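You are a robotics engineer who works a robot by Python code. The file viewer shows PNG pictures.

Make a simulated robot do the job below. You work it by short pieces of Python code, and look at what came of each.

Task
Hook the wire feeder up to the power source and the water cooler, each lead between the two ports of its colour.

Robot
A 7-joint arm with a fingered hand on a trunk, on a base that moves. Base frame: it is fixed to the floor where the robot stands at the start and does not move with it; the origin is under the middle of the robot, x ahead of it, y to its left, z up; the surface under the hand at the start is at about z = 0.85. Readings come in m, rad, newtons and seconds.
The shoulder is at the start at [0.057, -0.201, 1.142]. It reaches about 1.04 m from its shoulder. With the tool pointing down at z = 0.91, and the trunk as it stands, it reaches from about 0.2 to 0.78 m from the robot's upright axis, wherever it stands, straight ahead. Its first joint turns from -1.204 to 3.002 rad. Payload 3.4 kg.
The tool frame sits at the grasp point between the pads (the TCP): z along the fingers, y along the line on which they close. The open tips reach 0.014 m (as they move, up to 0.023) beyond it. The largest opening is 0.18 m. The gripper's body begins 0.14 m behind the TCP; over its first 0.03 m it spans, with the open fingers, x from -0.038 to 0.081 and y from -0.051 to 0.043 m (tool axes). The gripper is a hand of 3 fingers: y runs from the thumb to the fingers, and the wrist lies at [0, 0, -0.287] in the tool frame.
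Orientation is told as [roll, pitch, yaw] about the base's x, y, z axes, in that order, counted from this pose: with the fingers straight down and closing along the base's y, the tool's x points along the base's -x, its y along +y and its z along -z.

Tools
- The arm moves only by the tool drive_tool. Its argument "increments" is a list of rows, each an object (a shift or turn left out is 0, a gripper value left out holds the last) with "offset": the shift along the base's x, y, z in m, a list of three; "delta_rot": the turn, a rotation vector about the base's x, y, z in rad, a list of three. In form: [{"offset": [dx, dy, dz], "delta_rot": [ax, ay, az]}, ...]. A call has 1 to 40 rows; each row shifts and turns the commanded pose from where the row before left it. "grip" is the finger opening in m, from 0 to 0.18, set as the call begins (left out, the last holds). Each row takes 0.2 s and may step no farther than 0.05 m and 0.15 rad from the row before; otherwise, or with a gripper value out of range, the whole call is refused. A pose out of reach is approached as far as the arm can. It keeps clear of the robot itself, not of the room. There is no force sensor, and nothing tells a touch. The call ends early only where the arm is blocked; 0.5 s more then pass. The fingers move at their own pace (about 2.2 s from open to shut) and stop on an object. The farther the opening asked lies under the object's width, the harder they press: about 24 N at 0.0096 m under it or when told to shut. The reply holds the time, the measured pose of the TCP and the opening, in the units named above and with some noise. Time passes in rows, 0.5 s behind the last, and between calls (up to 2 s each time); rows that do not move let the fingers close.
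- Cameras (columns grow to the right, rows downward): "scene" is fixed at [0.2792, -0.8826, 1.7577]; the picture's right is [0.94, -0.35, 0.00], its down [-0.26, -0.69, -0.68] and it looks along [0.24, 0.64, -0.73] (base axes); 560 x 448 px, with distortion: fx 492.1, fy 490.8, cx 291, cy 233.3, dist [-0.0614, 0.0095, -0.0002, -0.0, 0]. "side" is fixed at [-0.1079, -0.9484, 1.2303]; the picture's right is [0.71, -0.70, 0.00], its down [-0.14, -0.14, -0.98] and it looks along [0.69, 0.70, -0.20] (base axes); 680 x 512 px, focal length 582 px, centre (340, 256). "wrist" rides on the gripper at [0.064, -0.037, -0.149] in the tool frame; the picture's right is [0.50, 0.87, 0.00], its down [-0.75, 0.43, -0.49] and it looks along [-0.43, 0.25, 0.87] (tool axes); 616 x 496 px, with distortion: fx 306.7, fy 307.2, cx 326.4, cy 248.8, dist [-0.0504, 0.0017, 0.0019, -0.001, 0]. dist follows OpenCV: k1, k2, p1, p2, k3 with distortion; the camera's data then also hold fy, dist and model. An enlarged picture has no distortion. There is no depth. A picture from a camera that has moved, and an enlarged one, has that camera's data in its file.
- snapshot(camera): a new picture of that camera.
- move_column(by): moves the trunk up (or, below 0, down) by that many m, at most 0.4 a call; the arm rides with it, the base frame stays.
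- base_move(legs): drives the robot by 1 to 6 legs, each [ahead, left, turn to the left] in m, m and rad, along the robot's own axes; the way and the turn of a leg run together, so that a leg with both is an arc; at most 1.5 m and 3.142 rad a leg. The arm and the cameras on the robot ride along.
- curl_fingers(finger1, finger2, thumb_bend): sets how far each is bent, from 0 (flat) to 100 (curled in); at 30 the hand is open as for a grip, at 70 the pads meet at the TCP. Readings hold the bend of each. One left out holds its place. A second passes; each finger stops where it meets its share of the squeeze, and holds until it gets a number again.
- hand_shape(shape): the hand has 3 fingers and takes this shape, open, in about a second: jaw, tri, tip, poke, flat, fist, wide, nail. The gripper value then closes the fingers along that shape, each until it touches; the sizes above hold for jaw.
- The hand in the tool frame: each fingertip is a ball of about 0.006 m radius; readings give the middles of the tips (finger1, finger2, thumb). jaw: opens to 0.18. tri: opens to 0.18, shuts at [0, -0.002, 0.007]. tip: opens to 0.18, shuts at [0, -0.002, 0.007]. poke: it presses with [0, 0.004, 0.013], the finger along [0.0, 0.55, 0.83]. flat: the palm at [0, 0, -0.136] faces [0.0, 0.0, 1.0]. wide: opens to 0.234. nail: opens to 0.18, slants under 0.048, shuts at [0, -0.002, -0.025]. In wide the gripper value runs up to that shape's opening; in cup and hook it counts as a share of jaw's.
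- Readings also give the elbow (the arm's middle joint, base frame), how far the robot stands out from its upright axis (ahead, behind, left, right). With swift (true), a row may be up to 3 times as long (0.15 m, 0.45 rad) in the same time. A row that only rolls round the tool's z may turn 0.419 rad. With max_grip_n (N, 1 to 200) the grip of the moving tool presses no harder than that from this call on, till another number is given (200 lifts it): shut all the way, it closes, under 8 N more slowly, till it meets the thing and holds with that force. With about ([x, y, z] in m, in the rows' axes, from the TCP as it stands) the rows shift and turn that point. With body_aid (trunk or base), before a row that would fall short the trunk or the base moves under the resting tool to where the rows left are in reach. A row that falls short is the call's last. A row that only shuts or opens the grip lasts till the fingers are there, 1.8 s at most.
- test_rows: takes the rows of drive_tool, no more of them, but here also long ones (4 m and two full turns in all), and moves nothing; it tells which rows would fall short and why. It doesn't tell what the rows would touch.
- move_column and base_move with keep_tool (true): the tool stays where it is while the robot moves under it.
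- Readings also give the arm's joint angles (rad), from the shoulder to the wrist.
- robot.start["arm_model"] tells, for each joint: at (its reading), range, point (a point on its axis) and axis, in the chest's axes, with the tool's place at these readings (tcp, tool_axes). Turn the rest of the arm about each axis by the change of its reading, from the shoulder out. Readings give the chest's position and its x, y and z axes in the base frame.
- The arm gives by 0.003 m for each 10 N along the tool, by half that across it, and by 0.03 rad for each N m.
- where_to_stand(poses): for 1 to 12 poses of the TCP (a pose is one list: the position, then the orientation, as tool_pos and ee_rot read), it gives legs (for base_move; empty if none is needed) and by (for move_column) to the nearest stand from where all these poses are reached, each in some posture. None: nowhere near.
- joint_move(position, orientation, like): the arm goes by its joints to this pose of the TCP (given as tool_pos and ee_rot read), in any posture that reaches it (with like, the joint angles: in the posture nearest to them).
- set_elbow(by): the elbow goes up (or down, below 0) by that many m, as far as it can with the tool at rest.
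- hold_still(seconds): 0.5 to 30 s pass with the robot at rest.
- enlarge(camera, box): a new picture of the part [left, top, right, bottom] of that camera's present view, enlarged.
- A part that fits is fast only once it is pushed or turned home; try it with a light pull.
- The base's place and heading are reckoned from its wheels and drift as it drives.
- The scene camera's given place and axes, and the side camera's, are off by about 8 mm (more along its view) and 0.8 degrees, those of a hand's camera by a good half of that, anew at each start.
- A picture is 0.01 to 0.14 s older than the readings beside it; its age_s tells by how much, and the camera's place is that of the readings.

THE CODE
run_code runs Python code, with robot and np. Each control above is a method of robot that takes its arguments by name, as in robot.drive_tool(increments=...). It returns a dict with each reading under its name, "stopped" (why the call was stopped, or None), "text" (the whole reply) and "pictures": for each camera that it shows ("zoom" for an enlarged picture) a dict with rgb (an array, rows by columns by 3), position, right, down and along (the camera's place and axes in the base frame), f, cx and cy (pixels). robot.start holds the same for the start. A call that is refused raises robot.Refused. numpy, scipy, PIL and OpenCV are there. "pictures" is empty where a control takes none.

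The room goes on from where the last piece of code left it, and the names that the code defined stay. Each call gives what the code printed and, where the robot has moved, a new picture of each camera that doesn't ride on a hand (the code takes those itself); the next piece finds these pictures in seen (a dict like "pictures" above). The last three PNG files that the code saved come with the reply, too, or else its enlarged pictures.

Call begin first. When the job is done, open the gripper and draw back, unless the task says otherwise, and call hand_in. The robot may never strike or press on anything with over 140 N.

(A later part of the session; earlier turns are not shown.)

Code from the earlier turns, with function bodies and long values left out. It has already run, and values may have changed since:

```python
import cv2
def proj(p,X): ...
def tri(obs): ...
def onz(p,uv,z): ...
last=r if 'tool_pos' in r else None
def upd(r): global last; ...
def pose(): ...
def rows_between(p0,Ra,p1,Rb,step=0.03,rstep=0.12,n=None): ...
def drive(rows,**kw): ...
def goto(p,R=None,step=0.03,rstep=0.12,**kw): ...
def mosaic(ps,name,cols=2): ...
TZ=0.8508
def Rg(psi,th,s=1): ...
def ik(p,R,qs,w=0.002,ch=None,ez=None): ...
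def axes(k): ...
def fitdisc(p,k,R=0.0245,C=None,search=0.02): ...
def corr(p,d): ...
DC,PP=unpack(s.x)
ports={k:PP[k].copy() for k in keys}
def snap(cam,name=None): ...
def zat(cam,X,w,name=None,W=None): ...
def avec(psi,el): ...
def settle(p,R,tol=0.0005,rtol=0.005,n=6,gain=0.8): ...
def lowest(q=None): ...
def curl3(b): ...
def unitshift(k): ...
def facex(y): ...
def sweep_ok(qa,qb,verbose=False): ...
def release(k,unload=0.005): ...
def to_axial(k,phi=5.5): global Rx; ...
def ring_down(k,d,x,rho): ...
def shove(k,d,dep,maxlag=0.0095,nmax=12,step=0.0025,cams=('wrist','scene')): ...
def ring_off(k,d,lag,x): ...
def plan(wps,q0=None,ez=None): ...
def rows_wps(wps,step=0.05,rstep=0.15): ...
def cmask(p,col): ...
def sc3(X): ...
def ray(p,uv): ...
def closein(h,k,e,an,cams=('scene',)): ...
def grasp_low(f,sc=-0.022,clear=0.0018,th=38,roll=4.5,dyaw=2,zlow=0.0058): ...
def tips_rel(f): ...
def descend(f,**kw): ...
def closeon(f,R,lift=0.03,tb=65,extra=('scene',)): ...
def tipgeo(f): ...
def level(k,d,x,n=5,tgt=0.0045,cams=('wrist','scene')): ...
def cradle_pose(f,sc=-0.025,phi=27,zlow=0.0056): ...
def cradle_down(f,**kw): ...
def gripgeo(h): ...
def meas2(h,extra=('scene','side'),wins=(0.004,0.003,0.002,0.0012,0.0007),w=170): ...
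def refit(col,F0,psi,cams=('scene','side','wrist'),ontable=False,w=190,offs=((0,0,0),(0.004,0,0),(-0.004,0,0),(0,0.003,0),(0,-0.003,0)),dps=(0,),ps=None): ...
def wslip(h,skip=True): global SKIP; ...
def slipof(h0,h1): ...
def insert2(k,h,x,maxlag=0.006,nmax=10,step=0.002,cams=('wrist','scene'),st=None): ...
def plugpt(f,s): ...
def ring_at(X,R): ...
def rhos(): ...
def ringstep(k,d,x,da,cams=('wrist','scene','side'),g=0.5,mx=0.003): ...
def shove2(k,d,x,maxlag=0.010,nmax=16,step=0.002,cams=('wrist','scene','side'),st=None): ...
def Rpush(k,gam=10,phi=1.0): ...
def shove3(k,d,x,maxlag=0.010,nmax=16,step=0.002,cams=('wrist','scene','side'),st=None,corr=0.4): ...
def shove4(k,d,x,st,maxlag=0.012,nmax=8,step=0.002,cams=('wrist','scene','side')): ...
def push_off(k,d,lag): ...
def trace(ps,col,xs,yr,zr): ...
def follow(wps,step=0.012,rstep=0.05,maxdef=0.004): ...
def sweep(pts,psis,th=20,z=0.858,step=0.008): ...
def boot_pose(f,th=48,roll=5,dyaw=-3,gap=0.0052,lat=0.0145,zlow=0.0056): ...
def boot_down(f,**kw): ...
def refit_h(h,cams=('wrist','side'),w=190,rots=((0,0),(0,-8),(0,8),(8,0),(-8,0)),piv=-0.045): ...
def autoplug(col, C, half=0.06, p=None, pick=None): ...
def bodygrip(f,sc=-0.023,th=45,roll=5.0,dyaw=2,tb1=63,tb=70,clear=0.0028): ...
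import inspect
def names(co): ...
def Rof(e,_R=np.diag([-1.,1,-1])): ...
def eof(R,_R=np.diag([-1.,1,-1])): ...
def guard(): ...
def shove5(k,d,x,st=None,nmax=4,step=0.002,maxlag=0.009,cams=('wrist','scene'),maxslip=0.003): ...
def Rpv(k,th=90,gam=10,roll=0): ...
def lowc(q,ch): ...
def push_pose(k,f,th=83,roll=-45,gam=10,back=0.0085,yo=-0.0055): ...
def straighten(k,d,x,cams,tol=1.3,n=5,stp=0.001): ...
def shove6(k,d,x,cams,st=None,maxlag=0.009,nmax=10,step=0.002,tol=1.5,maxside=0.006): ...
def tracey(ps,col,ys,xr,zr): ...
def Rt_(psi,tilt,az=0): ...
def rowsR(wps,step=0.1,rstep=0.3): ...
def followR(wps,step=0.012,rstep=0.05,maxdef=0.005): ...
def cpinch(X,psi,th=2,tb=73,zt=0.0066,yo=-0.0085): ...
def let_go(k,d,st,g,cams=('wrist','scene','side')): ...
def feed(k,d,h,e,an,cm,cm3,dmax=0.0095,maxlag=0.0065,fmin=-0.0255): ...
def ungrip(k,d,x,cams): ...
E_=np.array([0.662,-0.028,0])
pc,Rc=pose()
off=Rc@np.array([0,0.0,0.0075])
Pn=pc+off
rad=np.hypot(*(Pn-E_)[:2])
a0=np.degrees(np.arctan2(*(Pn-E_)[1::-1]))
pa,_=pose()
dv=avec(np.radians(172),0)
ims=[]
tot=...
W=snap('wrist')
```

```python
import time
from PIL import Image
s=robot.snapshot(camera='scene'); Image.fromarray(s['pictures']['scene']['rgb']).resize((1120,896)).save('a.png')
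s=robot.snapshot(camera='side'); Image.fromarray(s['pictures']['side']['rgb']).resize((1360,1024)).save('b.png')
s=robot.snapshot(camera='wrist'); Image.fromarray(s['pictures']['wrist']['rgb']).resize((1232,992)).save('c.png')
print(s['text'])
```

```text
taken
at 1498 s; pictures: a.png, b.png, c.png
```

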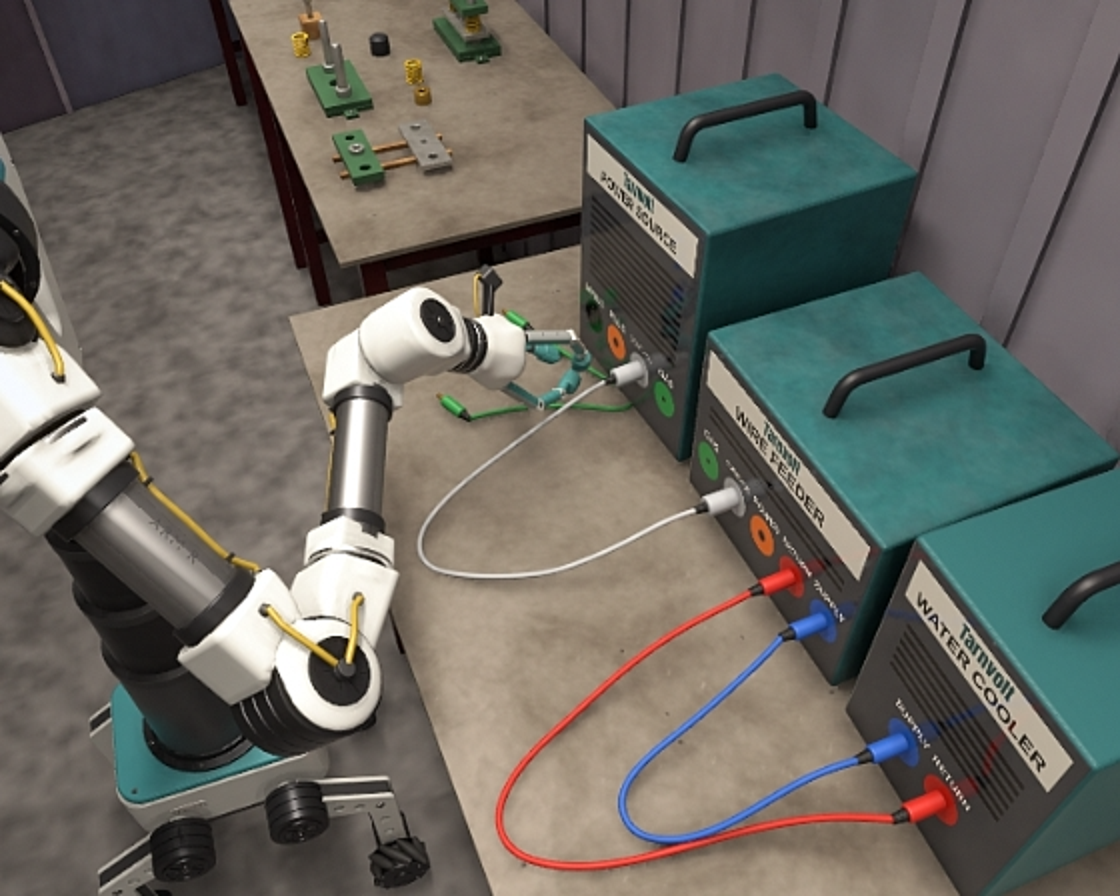

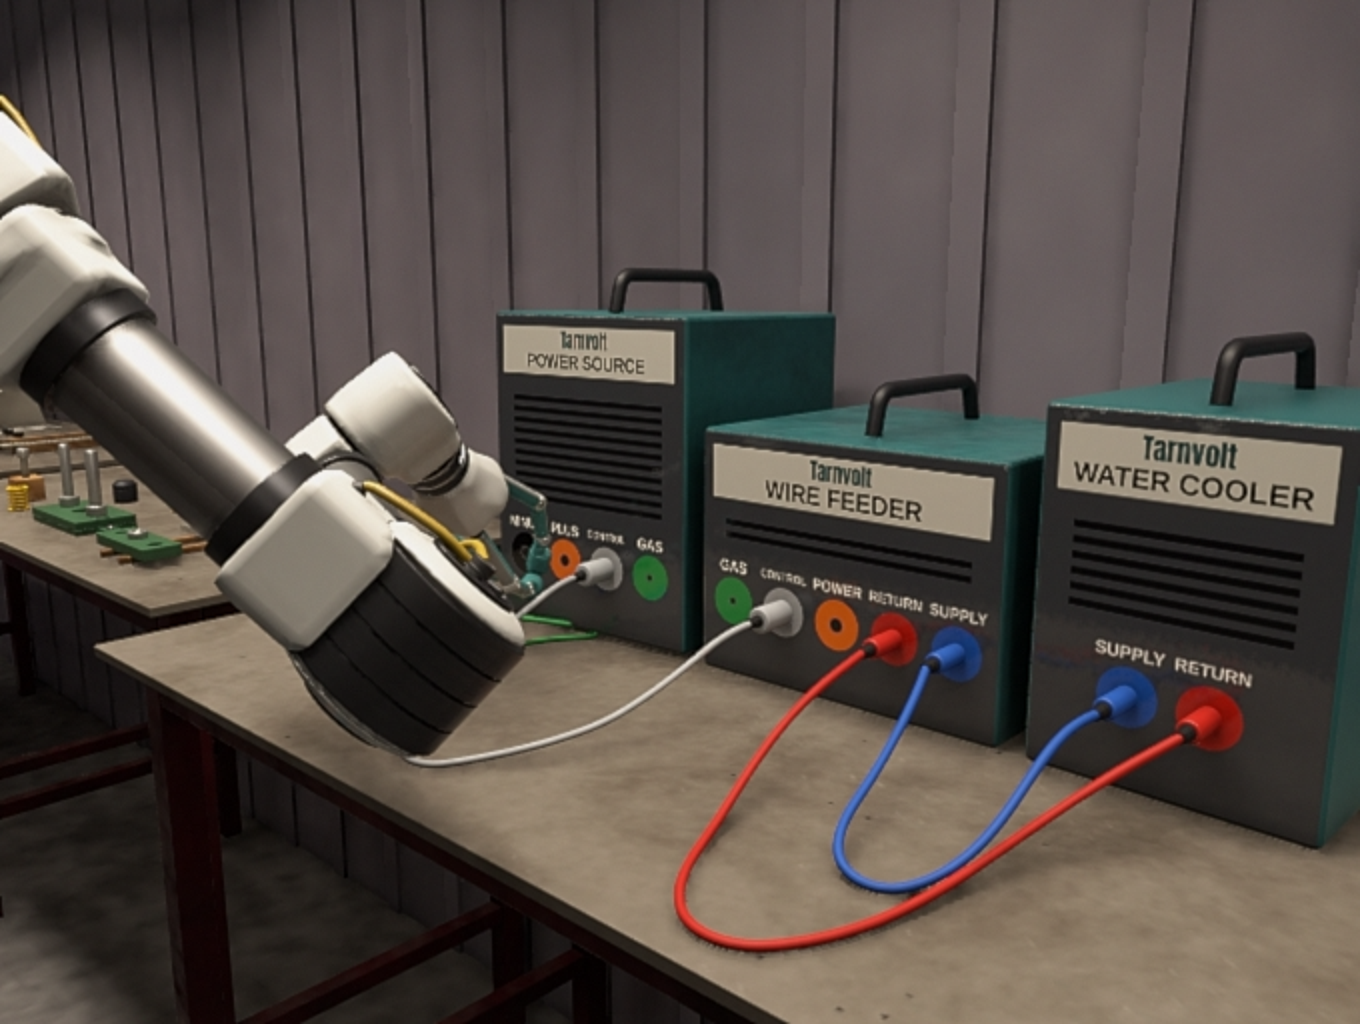

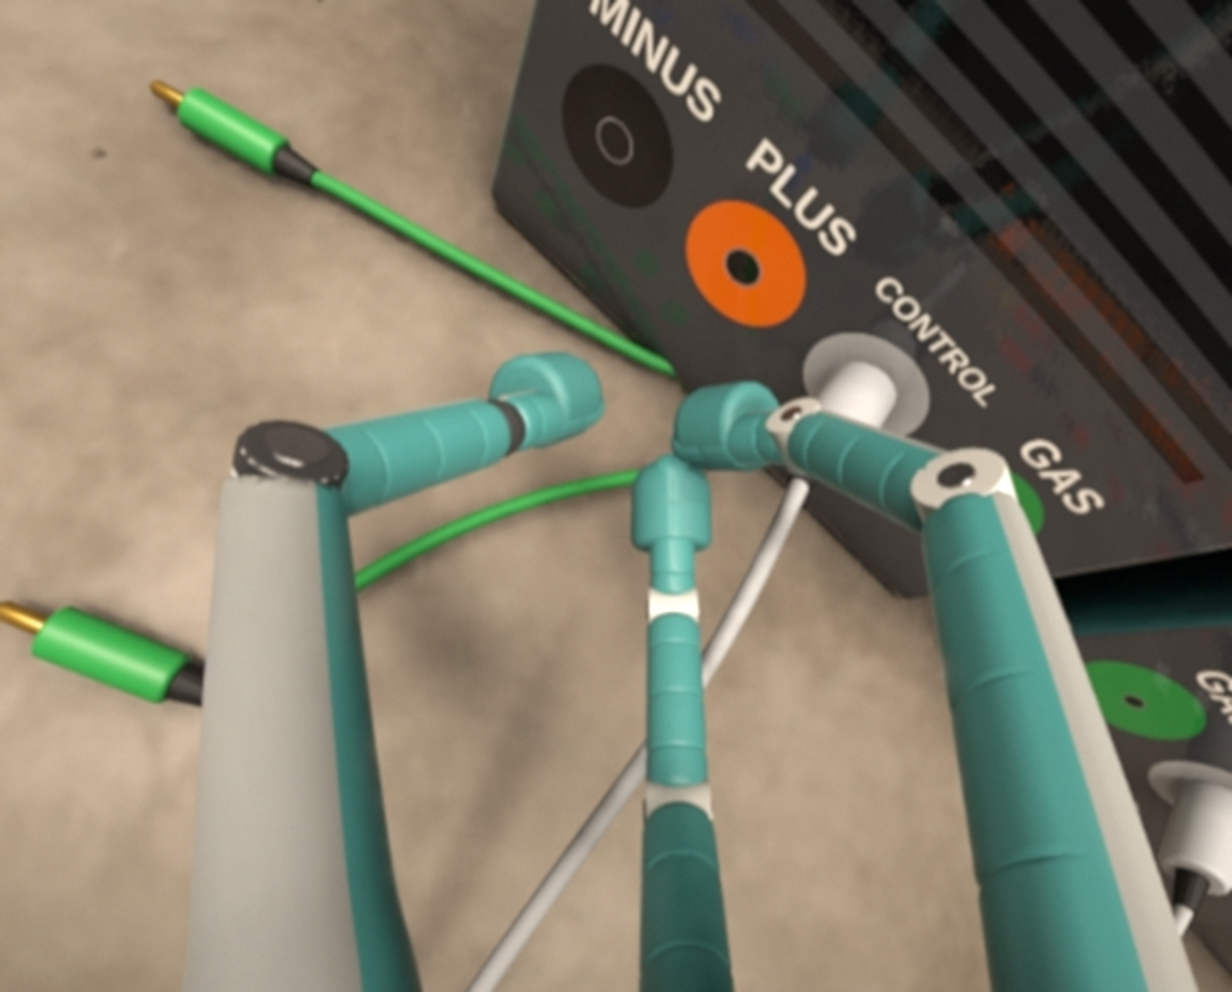

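```python
guard()
p_,R_=pose()
goto(p_+[-0.02,0.0,0.09],R_,step=0.02)
S_=snap('scene');D_=snap('side')
for nm,uv in dict(fl=(585,119),fr=(707,236),rr=(917,175),rl=(778,74)).items():
    print(nm,onz(S_,(uv[0]/2,uv[1]/2),1.16).round(3))
z1=zat('side',np.array([0.66,-0.02,0.865]),110)
z2=zat('scene',np.array([0.66,-0.02,0.865]),100)
z3=zat('scene',np.array([0.95,-0.75,0.86]),200)
z4=zat('side',np.array([0.95,-0.1,1.1]),200)
mosaic([z1,z2,z3,z4],'a.png')
print(last['joint angles'],last['elbow'])
```

```text
at [ 0.5639 -0.0204  1.0273] err [-0.0027  0.0003 -0.0004] rot err 0.003 open 0.0177
fl [0.679 0.175 1.16 ]
fr [ 0.71  -0.105  1.16 ]
rr [ 0.993 -0.077  1.16 ]
rl [0.963 0.202 1.16 ]
[0.675, 0.663, -1.07, 2.37, 0.265, -1.398, 2.475] [0.2337, -0.4178, 1.0603]
at 1500 s; pictures: scene, side, a.png
```

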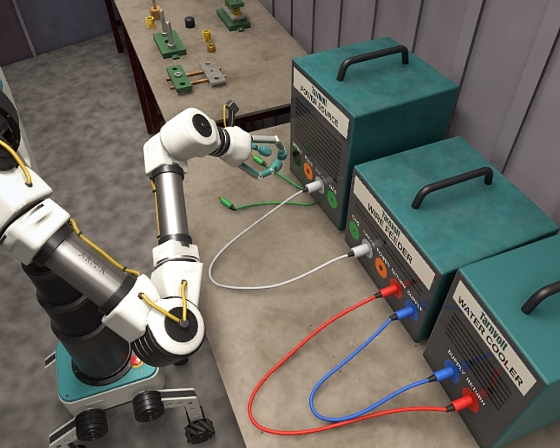

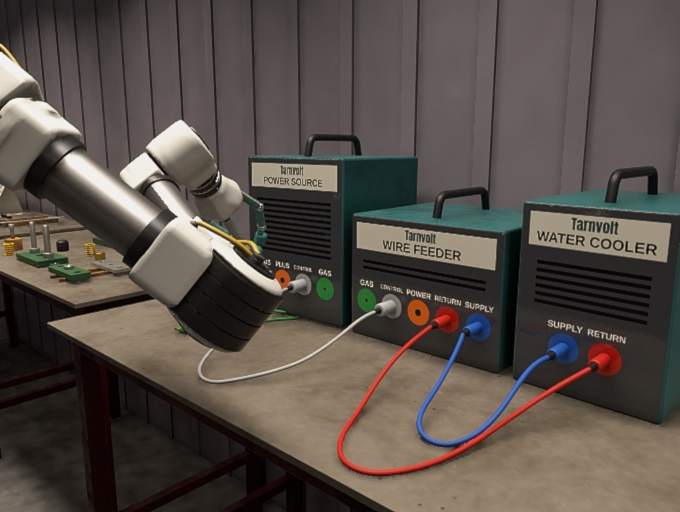

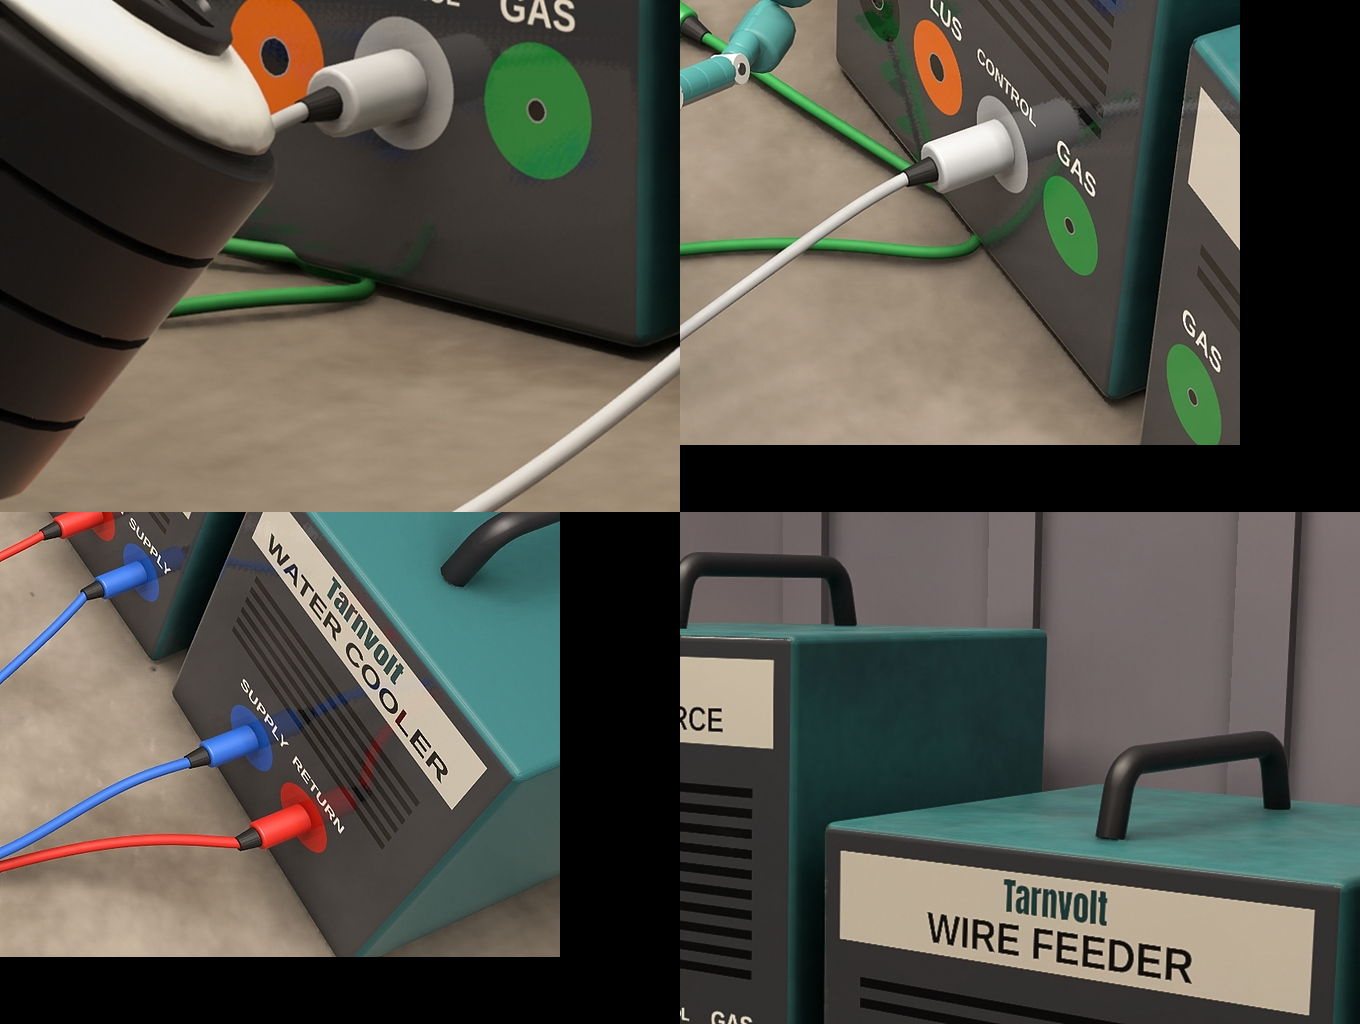

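```python
for nm,(a_,b_) in dict(fl=((585,119),(497,311)),fr=((707,236),(688,319)),rr=((917,175),(833,315))).items():
    X_,r_=tri([(S_,(a_[0]/2,a_[1]/2)),(D_,(b_[0]/2,b_[1]/2))]);print(nm,X_.round(3),r_)
print('bottom fr',onz(D_,(686/2,652/2),TZ).round(3),onz(S_,(681/2,460/2),TZ).round(3))
print(last['text'])
print(robot.start['arm_model'])
```

```text
fl [0.654 0.113 1.196] [0.0012, 0.0012]
fr [ 0.687 -0.149  1.193] [0.0004, 0.0004]
rr [ 0.957 -0.114  1.189] [0.0021, 0.0021]
bottom fr [ 0.703 -0.129  0.851] [ 0.69  -0.138  0.851]
time: 1499.8
tool_pos: [0.5639, -0.0204, 1.0273]
ee_rot: [0.0, 0.878, -2.708]
opening: 0.0177
shape: fingers
bend: [70.0, 70.0, 60.0]
fingertips: [[0.006, 0.0036, 0.0071], [-0.0062, 0.0028, 0.007], [0.0005, -0.0292, 0.0074]]
joint angles: [0.675, 0.663, -1.07, 2.37, 0.265, -1.398, 2.475]
elbow: [0.2337, -0.4178, 1.0603]
joints allow a turn about the tool's z of: [1.571, -6.283]
trunk travel left (down, up): [-0.411, 0.131]
robot x, y, heading: [-0.0001, -0.0028, 0.001]
stands out: [0.584, 0.255, 0.237, 0.5]
chest position: [0.0061, -0.0046, 1.3055]
chest axes: [[0.9999, 0.0, -0.014], [0.0, 1.0, 0.0036], [0.014, -0.0036, 0.9999]]
{'at': [2.14134, -0.0089, -1.27304, 1.10968, 1.87134, -2.01027, -0.31713], 'range': [[-1.15192, 2.96706], [-0.40143, 2.56563], [-2.56563, 2.56563], [0.03491, 2.51327], [-2.86234, 2.86234], [-2.00713, 2.00713], [-3.00197, 3.00197]], 'point': [[0.0153, -0.1244, 0.0004], [0.0153, -0.1993, 0.0005], [0.1122, -0.1982, 0.0632], [0.3329, -0.1649, 0.2173], [0.3849, -0.0805, 0.2815], [0.5016, 0.1068, 0.4001], [0.5088, 0.1066, 0.3456]], 'axis': [[-0.0002, -1.0, 0.0015], [0.5436, -0.0013, -0.8394], [0.8393, 0.0096, 0.5435], [-0.5175, -0.292, 0.8043], [0.2244, 0.8607, 0.457], [0.9419, -0.3119, 0.1248], [0.1306, -0.0021, -0.9914]],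 'slides': [False, False, False, False, False, False, False], 'tcp': [0.5392, 0.1061, 0.1154], 'tool_axes': [[-0.9914, 0.0, -0.1306], [0.0003, 1.0, -0.0021], [0.1306, -0.0021, -0.9914]]}
at 1500 s; pictures: none, as the robot has not moved
```

```python
print('left table rear edge',onz(S_,(260,0),0.85).round(3),onz(S_,(308,52),0.85).round(3))
UP={'fr':np.array([0.687,-0.149,1.193]),'rr':np.array([0.957,-0.114,1.189]),'gas':ports['P_green'].copy()}
def ushots():
    return {(n,c):zat(c,X,94 if c=='scene' else 114) for n,X in UP.items() for c in ('scene','side')}
U0=ushots()
def utrack(U=None,half=55):
    U=U or ushots();out={}
    for n,X in UP.items():
        obs=[];obs0=[]
        for c in ('scene','side'):
            a,b=U0[(n,c)],U[(n,c)];u,v=proj(a,X);ui,vi=int(round(u)),int(round(v))
            ga=a['rgb'].astype(np.float32);gb=b['rgb'].astype(np.float32)
            h=half if n!='gas' else 75
            T=ga[vi-h:vi+h,ui-h:ui+h];m=cv2.matchTemplate(gb,T,cv2.TM_CCOEFF_NORMED);i,j=np.unravel_index(m.argmax(),m.shape)
            di=dj=0
            if 0<i<m.shape[0]-1: di=0.5*(m[i-1,j]-m[i+1,j])/(m[i-1,j]-2*m[i,j]+m[i+1,j])
            if 0<j<m.shape[1]-1: dj=0.5*(m[i,j-1]-m[i,j+1])/(m[i,j-1]-2*m[i,j]+m[i,j+1])
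            obs.append((b,(u+j+dj-(ui-h),v+i+di-(vi-h))));obs0.append((a,(u,v)))
        X1,r=tri(obs);X0,_=tri(obs0);out[n]=((X1-X0)*1000).round(1)
    return out
print(utrack())
A_,l_,u_=axes('P_white')
Xp=np.array([0.654,0.113,1.196])-0.03*l_;Xp[2]=1.165
for roll in (0,-45,45,90,-90):
    Rv_=Rpv('P_white',90,0,roll)
    pp=Xp-0.06*A_
    for seed in ([0.567,0.661,-1.126,2.178,0.127,-1.166,2.473],[1.1,0.9,-1.8,2.06,2.5,1.04,0],[0.6,1.3,-1.2,1.85,2.2,0.5,-0.2]):
        q_,e_,pts_=ik(pp,Rv_,np.array(seed))
        print(roll,q_.round(2),'%.4f'%e_,pts_[3].round(2),sweep_ok(np.array(last['joint angles']),q_))
print(Xp)
```

```text
left table rear edge [0.944 1.289 0.85 ] [0.963 0.755 0.85 ]
{'fr': array([-0.,  0., -0.]), 'rr': array([-0., -0.,  0.]), 'gas': array([ 0.,  0., -0.])}
0 [ 0.63  0.26 -1.25  2.04 -0.77 -1.35  2.78] 0.0000 [ 0.25 -0.27  1.  ] (0.057, np.float64(0.046))
0 [ 1.19  0.39 -1.44  2.24  2.82  1.67 -0.2 ] 0.0000 [ 0.36 -0.32  1.17] (0.116, np.float64(0.054))
0 [ 0.74  0.33 -1.04  2.27  2.65  1.44 -0.59] 0.0000 [ 0.28 -0.3   1.04] (0.092, np.float64(0.054))
-45 [ 0.83  0.34 -1.44  2.05 -0.68 -1.48  2.16] 0.0000 [ 0.3  -0.3   1.05] (0.105, np.float64(0.047))
-45 [ 1.24  0.39 -1.49  2.24  2.84  1.69 -0.94] 0.0000 [ 0.37 -0.32  1.18] (0.116, np.float64(0.054))
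-45 [ 0.93  0.38 -1.21  2.26  2.71  1.55 -1.22] 0.0000 [ 0.32 -0.32  1.09] (0.116, np.float64(0.054))
45 [ 0.1  -0.2  -0.75  2.02 -0.93 -0.85  2.98] 0.0001 [ 0.08 -0.11  0.94] (0.024, np.float64(0.052))
45 [ 0.98  0.38 -1.25  2.26  2.73  1.58  0.4 ] 0.0000 [ 0.33 -0.32  1.1 ] (0.116, np.float64(0.054))
45 [ 0.56  0.25 -0.88  2.28  2.6   1.32  0.03] 0.0000 [ 0.24 -0.27  0.99] (0.047, np.float64(0.055))
90 [-0.08 -0.38 -0.53  2.19 -0.37 -0.65  2.98] 0.0596 [ 0.02 -0.04  0.95] (0.036, np.float64(0.061))
90 [ 0.76  0.34 -1.06  2.27  2.65  1.46  1.  ] 0.0000 [ 0.29 -0.3   1.04] (0.098, np.float64(0.054))
90 [ 0.38  0.13 -0.73  2.28  2.58  1.18  0.62] 0.0000 [ 0.18 -0.23  0.96] (0.019, np.float64(0.056))
-90 [ 1.04  0.37 -1.65  2.07 -0.57 -1.59  1.56] 0.0000 [ 0.34 -0.31  1.11] (0.116, np.float64(0.049))
-90 [ 1.24  0.39 -1.49  2.24  2.84  1.69 -1.73] 0.0001 [ 0.37 -0.32  1.18] (0.116, np.float64(0.054))
-90 [ 1.13  0.39 -1.39  2.25  2.79  1.65 -1.82] 0.0001 [ 0.35 -0.32  1.15] (0.116, np.float64(0.054))
[0.6577 0.0832 1.165 ]
at 1500 s; pictures: 3411_zoom.png, 3412_zoom.png, 3413_zoom.png
```

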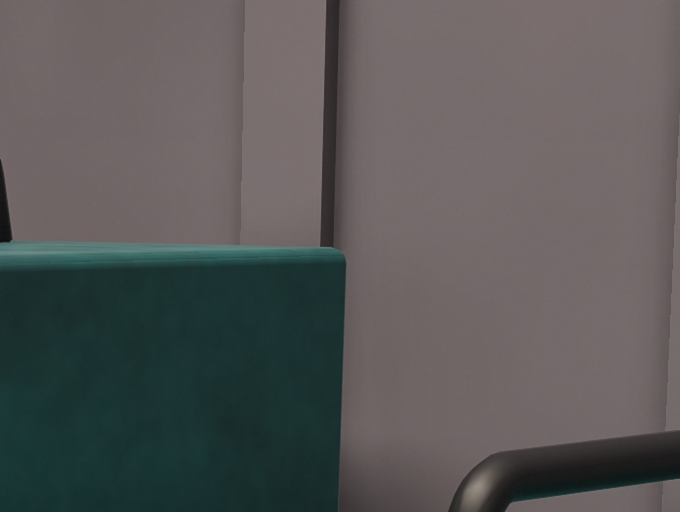

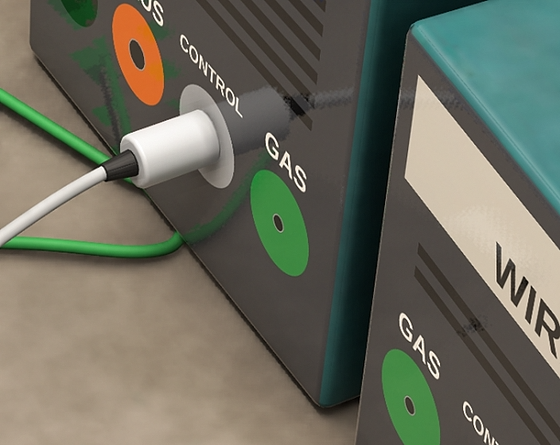

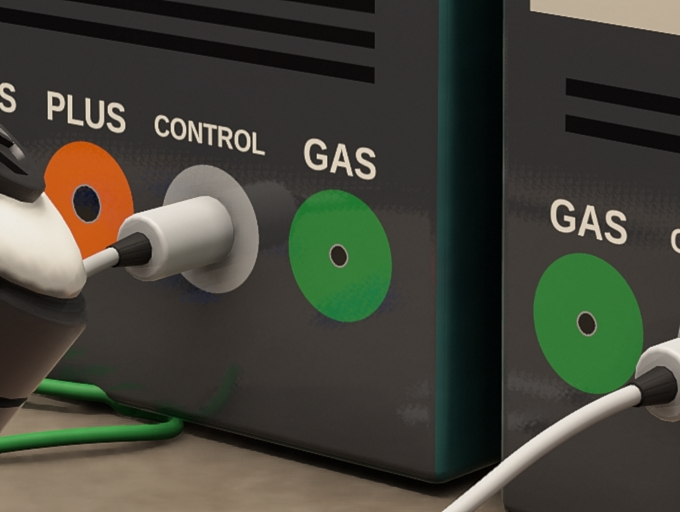

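```python
sd=[(297,150),(356,150),(424,150),(503,150),(597,150),(704,150),(833,150),(987,150),(1180,150)]
sc=[(582,40),(620,50),(668,50),(728,50),(804,50),(920,60),(1068,100)]
def onx(p,uv,x):
    o,d_=ray(p,uv);return o+d_*(x-o[0])/d_[0]
for xw in (0.98,1.0,1.03,1.06,1.1,1.15):
    print(xw,[round(onx(D_,(a/2,b/2),xw)[1],3) for a,b in sd],[round(onx(S_,(a/2,b/2),xw)[1],3) for a,b in sc])
```

```text
0.98 [np.float64(1.194), np.float64(0.976), np.float64(0.758), np.float64(0.541), np.float64(0.324), np.float64(0.117), np.float64(-0.088), np.float64(-0.287), np.float64(-0.485)] [np.float64(0.986), np.float64(0.784), np.float64(0.578), np.float64(0.374), np.float64(0.176), np.float64(-0.048), np.float64(-0.259)]
1.0 [np.float64(1.234), np.float64(1.011), np.float64(0.789), np.float64(0.568), np.float64(0.347), np.float64(0.137), np.float64(-0.073), np.float64(-0.275), np.float64(-0.477)] [np.float64(1.039), np.float64(0.831), np.float64(0.619), np.float64(0.41), np.float64(0.206), np.float64(-0.025), np.float64(-0.242)]
1.03 [np.float64(1.293), np.float64(1.064), np.float64(0.836), np.float64(0.609), np.float64(0.382), np.float64(0.166), np.float64(-0.049), np.float64(-0.257), np.float64(-0.464)] [np.float64(1.118), np.float64(0.902), np.float64(0.681), np.float64(0.463), np.float64(0.251), np.float64(0.011), np.float64(-0.215)]
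1.06 [np.float64(1.352), np.float64(1.117), np.float64(0.883), np.float64(0.65), np.float64(0.417), np.float64(0.195), np.float64(-0.025), np.float64(-0.239), np.float64(-0.451)] [np.float64(1.198), np.float64(0.973), np.float64(0.744), np.float64(0.517), np.float64(0.296), np.float64(0.046), np.float64(-0.189)]
1.1 [np.float64(1.43), np.float64(1.187), np.float64(0.945), np.float64(0.705), np.float64(0.464), np.float64(0.234), np.float64(0.007), np.float64(-0.214), np.float64(-0.434)] [np.float64(1.304), np.float64(1.068), np.float64(0.826), np.float64(0.588), np.float64(0.356), np.float64(0.094), np.float64(-0.153)]
1.15 [np.float64(1.529), np.float64(1.276), np.float64(1.024), np.float64(0.773), np.float64(0.522), np.float64(0.283), np.float64(0.046), np.float64(-0.184), np.float64(-0.413)] [np.float64(1.437), np.float64(1.186), np.float64(0.93), np.float64(0.678), np.float64(0.432), np.float64(0.153), np.float64(-0.109)]
at 1500 s; pictures: none, as the robot has not moved
```

```python
def enl(cam,box): return corr(robot.enlarge(camera=cam,box=box)['pictures']['zoom'],DC[cam])
e1=enl('scene',[240,0,380,112]);e2=enl('scene',[420,40,560,152]);e3=enl('scene',[420,336,560,448]);e4=enl('side',[380,110,580,260])
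mosaic([e1,e2,e3,e4],'a.png')
Sg=S_['rgb'].astype(float).mean(2);Dg=D_['rgb'].astype(float).mean(2)
from scipy.signal import find_peaks
from scipy.ndimage import gaussian_filter1d as gf
ls=[];ld=[]
for row in (15,):
    pr=gf(Sg[row-1:row+2].mean(0),0.7);pk,_=find_peaks(gf(pr,4)-pr,height=4);ls=[(x,row) for x in pk if x>265];print(ls)
for row in (60,):
    pr=gf(Dg[row-3:row+4].mean(0),0.7);pk,_=find_peaks(gf(pr,4)-pr,height=3);ld=[(x,row) for x in pk if x>130];print(ld)
for xw in (0.96,0.98,1.0,1.03,1.06,1.2,1.25,1.3):
    print(xw,np.round([onx(D_,a,xw)[1] for a in ld],3),np.round([onx(S_,a,xw)[1] for a in ls],3))
```

```text
[(np.int64(273), 15), (np.int64(291), 15), (np.int64(313), 15), (np.int64(340), 15), (np.int64(375), 15), (np.int64(419), 15), (np.int64(480), 15), (np.int64(543), 15)]
[(np.int64(149), 60), (np.int64(179), 60), (np.int64(213), 60), (np.int64(253), 60), (np.int64(299), 60), (np.int64(353), 60), (np.int64(417), 60), (np.int64(475), 60), (np.int64(495), 60), (np.int64(568), 60), (np.int64(592), 60)]
0.96 [ 1.144  0.928  0.717  0.504  0.297  0.094 -0.105 -0.255 -0.301 -0.451 -0.495] [ 1.157  0.933  0.712  0.498  0.284  0.082 -0.119 -0.269]
0.98 [ 1.183  0.963  0.748  0.531  0.321  0.114 -0.089 -0.242 -0.289 -0.442 -0.487] [ 1.217  0.986  0.759  0.538  0.318  0.111 -0.097 -0.251]
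1.0 [ 1.222  0.998  0.779  0.558  0.344  0.133 -0.073 -0.229 -0.277 -0.433 -0.478] [ 1.276  1.039  0.805  0.578  0.352  0.139 -0.075 -0.233]
1.03 [ 1.281  1.051  0.826  0.599  0.379  0.162 -0.049 -0.209 -0.259 -0.419 -0.465] [ 1.366  1.119  0.875  0.639  0.403  0.181 -0.041 -0.207]
1.06 [ 1.339  1.103  0.872  0.64   0.414  0.192 -0.026 -0.19  -0.24  -0.405 -0.453] [ 1.455  1.198  0.945  0.699  0.454  0.223 -0.008 -0.18 ]
1.2 [ 1.613  1.349  1.09   0.83   0.577  0.328  0.085 -0.099 -0.155 -0.34  -0.393] [ 1.872  1.57   1.271  0.982  0.693  0.421  0.148 -0.054]
1.25 [ 1.711  1.437  1.168  0.898  0.635  0.377  0.125 -0.066 -0.125 -0.316 -0.372] [ 2.021  1.702  1.388  1.083  0.778  0.491  0.204 -0.009]
1.3 [ 1.809  1.524  1.246  0.966  0.693  0.426  0.164 -0.034 -0.095 -0.293 -0.351] [2.17  1.835 1.504 1.183 0.863 0.562 0.26  0.035]
at 1500 s; pictures: a.png
```

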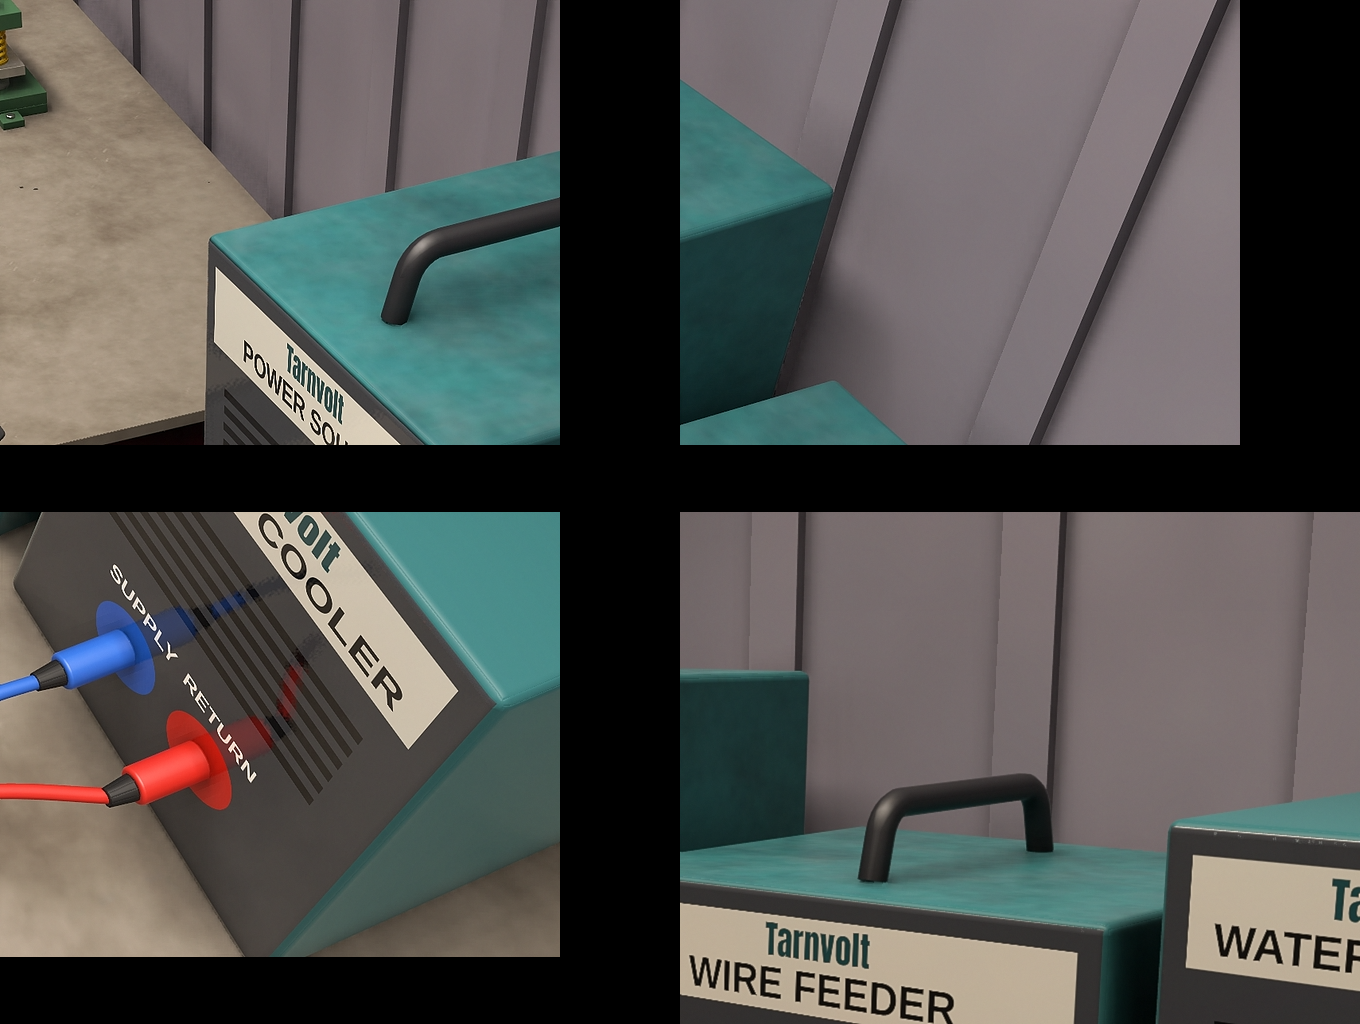

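```python
Rv_=Rpv('P_white',90,0,-45)
curl3(70)
pp=Xp-0.06*A_
rows_=rows_between(*pose(),pp,Rv_,0.015,0.08)
print(robot.test_rows(increments=rows_)['text'])
goto(pp,Rv_,step=0.015,rstep=0.08)
print(last['joint angles'],last['elbow'],last['fingertips'])
goto(Xp-0.035*A_,Rv_,step=0.008)
settle(Xp-0.035*A_,Rv_)
U0=ushots()
W_=snap('wrist');mosaic([W_,zat('scene',Xp,120),zat('side',Xp,140)],'a.png')
```

```text
every row is in reach
fingertips at the last pose, as now bent (base frame): [[0.606, 0.079, 1.171], [0.607, 0.07, 1.162], [0.606, 0.082, 1.159]]
at [0.5988 0.0737 1.1665] err [ 0.0006 -0.0021  0.0015] rot err 0.005 open 0.0
[0.922, 0.358, -1.531, 2.075, -0.637, -1.543, 2.231] [0.3183, -0.3061, 1.077] [[0.006, 0.0036, 0.0071], [-0.0064, 0.0033, 0.0072], [0.0001, -0.0068, 0.0078]]
at [0.6231 0.0804 1.1631] err [ 0.0001  0.0015 -0.0019] rot err 0.006 open 0.0
settled 2 err mm [-0.1  0.2  0.1] rot [-0.001 -0.003 -0.001]
at 1506 s; pictures: scene, side, a.png
```

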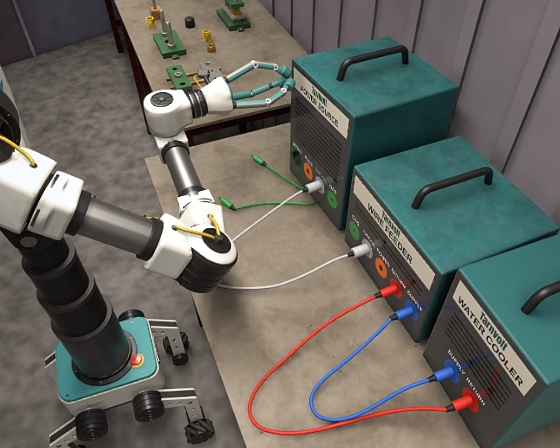

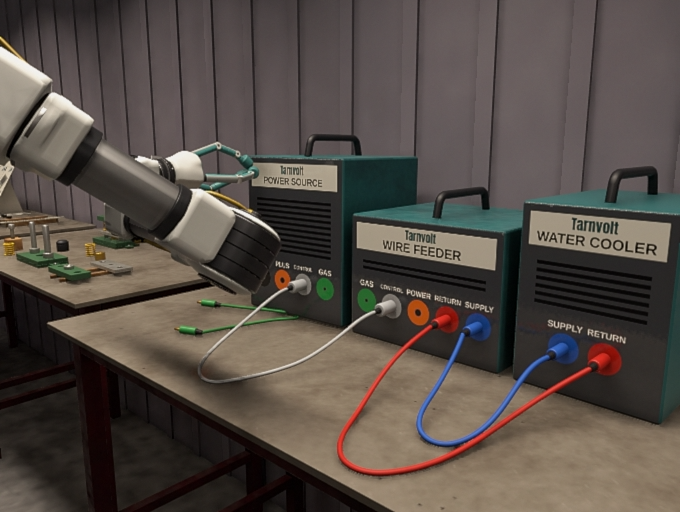

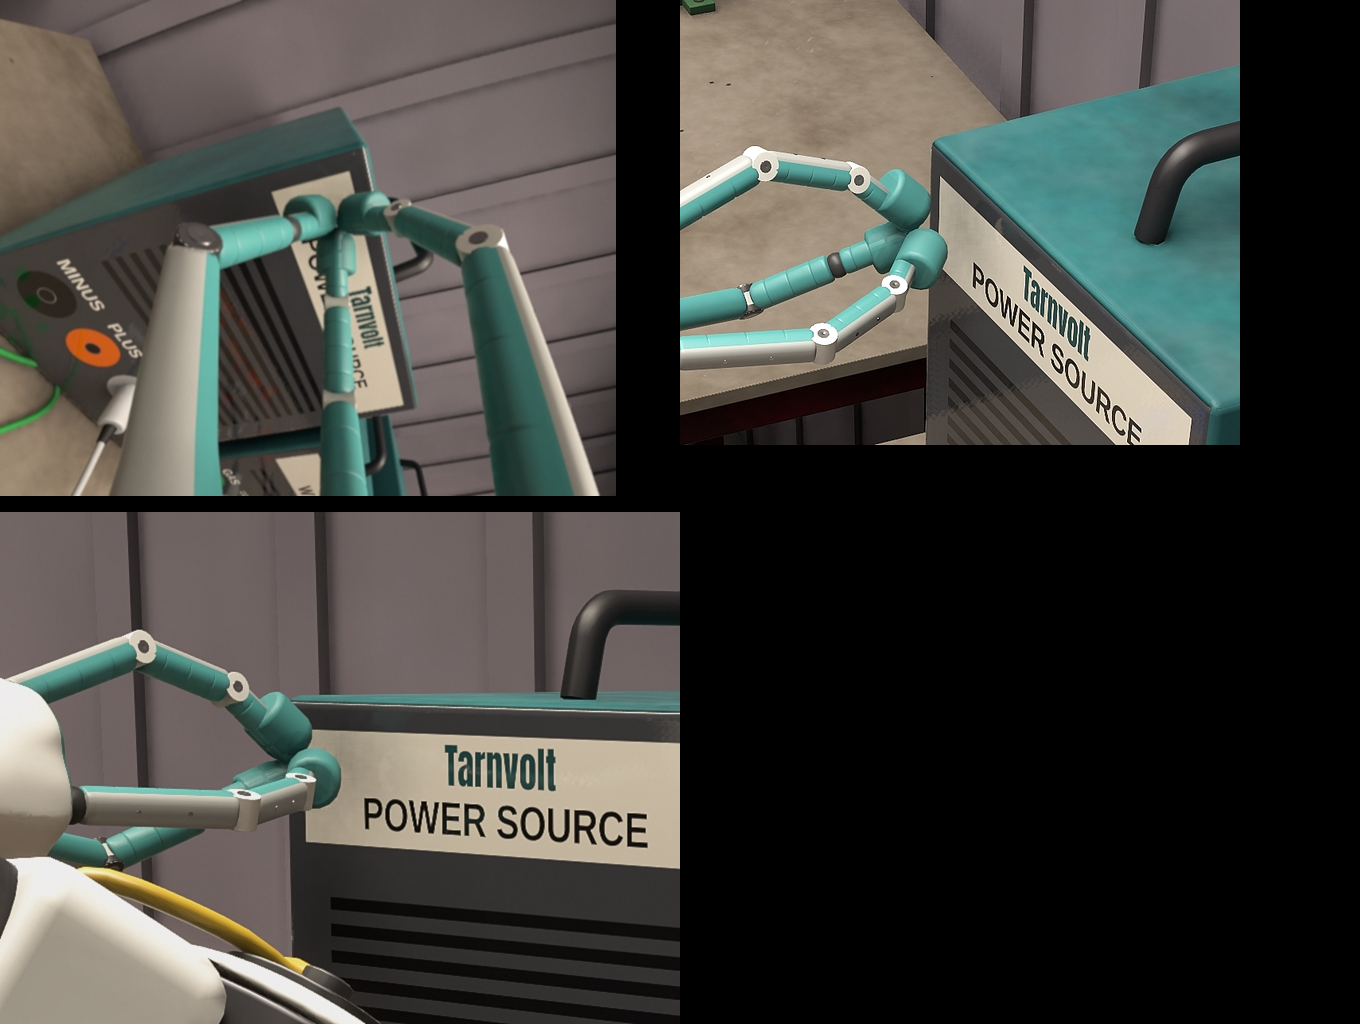

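```python
PS=dict(tot=0.0,p0=pose()[0].copy())
def pstep(da,dl=0,du=0,n=2,track=True):
    v=da*A_+dl*l_+du*u_
    r=upd(robot.drive_tool(increments=[{'offset':(v/n).tolist()}]*n))
    PS['tot']=PS['tot']+v
    lag=PS['tot']-(pose()[0]-PS['p0'])
    t=utrack() if track else None
    print('cmd %.1f'%(A_@PS['tot']*1e3),'lag',(np.array([A_,l_,u_])@lag*1e3).round(1),t,np.round(np.array(last['fingertips'])*1000).astype(int).tolist())
    return A_@lag,t,r['stopped']
for i in range(14):
    lag,t,s_=pstep(0.003)
    if s_ or lag>0.011 or np.abs(t['fr']).max()>2: break
mosaic([snap('wrist'),zat('scene',Xp,120),zat('side',np.array([0.66,-0.02,0.865]),110),zat('scene',np.array([0.66,-0.02,0.865]),100)],'a.png')
```

```text
cmd 3.0 lag [-0.5  0.4  0.8] {'fr': array([-0.,  0., -0.]), 'rr': array([0., 0., 0.]), 'gas': array([-0., -0.,  0.])} [[6, 4, 7], [-6, 3, 7], [0, -7, 8]]
cmd 6.0 lag [-0.2  0.7  0.4] {'fr': array([-0.,  0., -0.]), 'rr': array([-0.,  0.,  0.]), 'gas': array([-0., -0.,  0.])} [[6, 4, 7], [-6, 3, 7], [0, -7, 8]]
cmd 9.0 lag [-0.   0.5  0.8] {'fr': array([-0., -0., -0.]), 'rr': array([-0., -0.,  0.]), 'gas': array([-0., -0.,  0.])} [[6, 4, 7], [-6, 3, 7], [0, -7, 8]]
cmd 12.0 lag [-1.5 -0.2  0. ] {'fr': array([-0., -0., -0.]), 'rr': array([-0., -0.,  0.]), 'gas': array([-0., -0.,  0.])} [[6, 4, 7], [-6, 3, 7], [0, -7, 8]]
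cmd 15.0 lag [-0.1 -0.4 -0.9] {'fr': array([-0., -0., -0.]), 'rr': array([-0., -0.,  0.]), 'gas': array([-0., -0.,  0.])} [[6, 4, 7], [-6, 3, 7], [0, -7, 8]]
cmd 18.0 lag [-2.2 -0.8  1. ] {'fr': array([-0., -0., -0.]), 'rr': array([0., 0., 0.]), 'gas': array([-0., -0.,  0.])} [[6, 4, 7], [-6, 3, 7], [0, -7, 8]]
cmd 21.0 lag [ 0.5 -1.   0.9] {'fr': array([ 0.,  0., -0.]), 'rr': array([0., 0., 0.]), 'gas': array([0., 0., 0.])} [[6, 4, 7], [-6, 3, 7], [0, -7, 7]]
cmd 24.0 lag [ 4.  -1.1  1. ] {'fr': array([0.2, 0.1, 0.1]), 'rr': array([0., 0., 0.]), 'gas': array([0.1, 0.1, 0.1])} [[6, 4, 9], [-6, 4, 9], [0, -6, 7]]
cmd 27.0 lag [ 5.6 -0.7 -0.7] {'fr': array([0.2, 0.1, 0.1]), 'rr': array([0., 0., 0.]), 'gas': array([0.1, 0.1, 0.1])} [[5, 2, 6], [-8, 2, 6], [0, -8, 6]]
cmd 30.0 lag [ 7.9 -0.9 -0.8] {'fr': array([0.6, 0. , 0.6]), 'rr': array([0.2, 0.1, 0. ]), 'gas': array([ 0.1, -0.1,  0.6])} [[7, 3, 7], [-7, 3, 7], [0, -7, 7]]
cmd 33.0 lag [10.6 -0.8  0.3] {'fr': array([0.7, 0.1, 0.6]), 'rr': array([0.2, 0.1, 0.1]), 'gas': array([ 0.2, -0.1,  0.6])} [[6, 5, 5], [-6, 5, 6], [0, -4, 5]]
cmd 36.0 lag [14.1  0.3 -0.7] {'fr': array([0.7, 0.1, 0.6]), 'rr': array([0.2, 0.1, 0.1]), 'gas': array([ 0.2, -0.1,  0.6])} [[6, 3, 7], [-6, 2, 6], [0, -6, 8]]
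at 1516 s; pictures: scene, side, a.png
```

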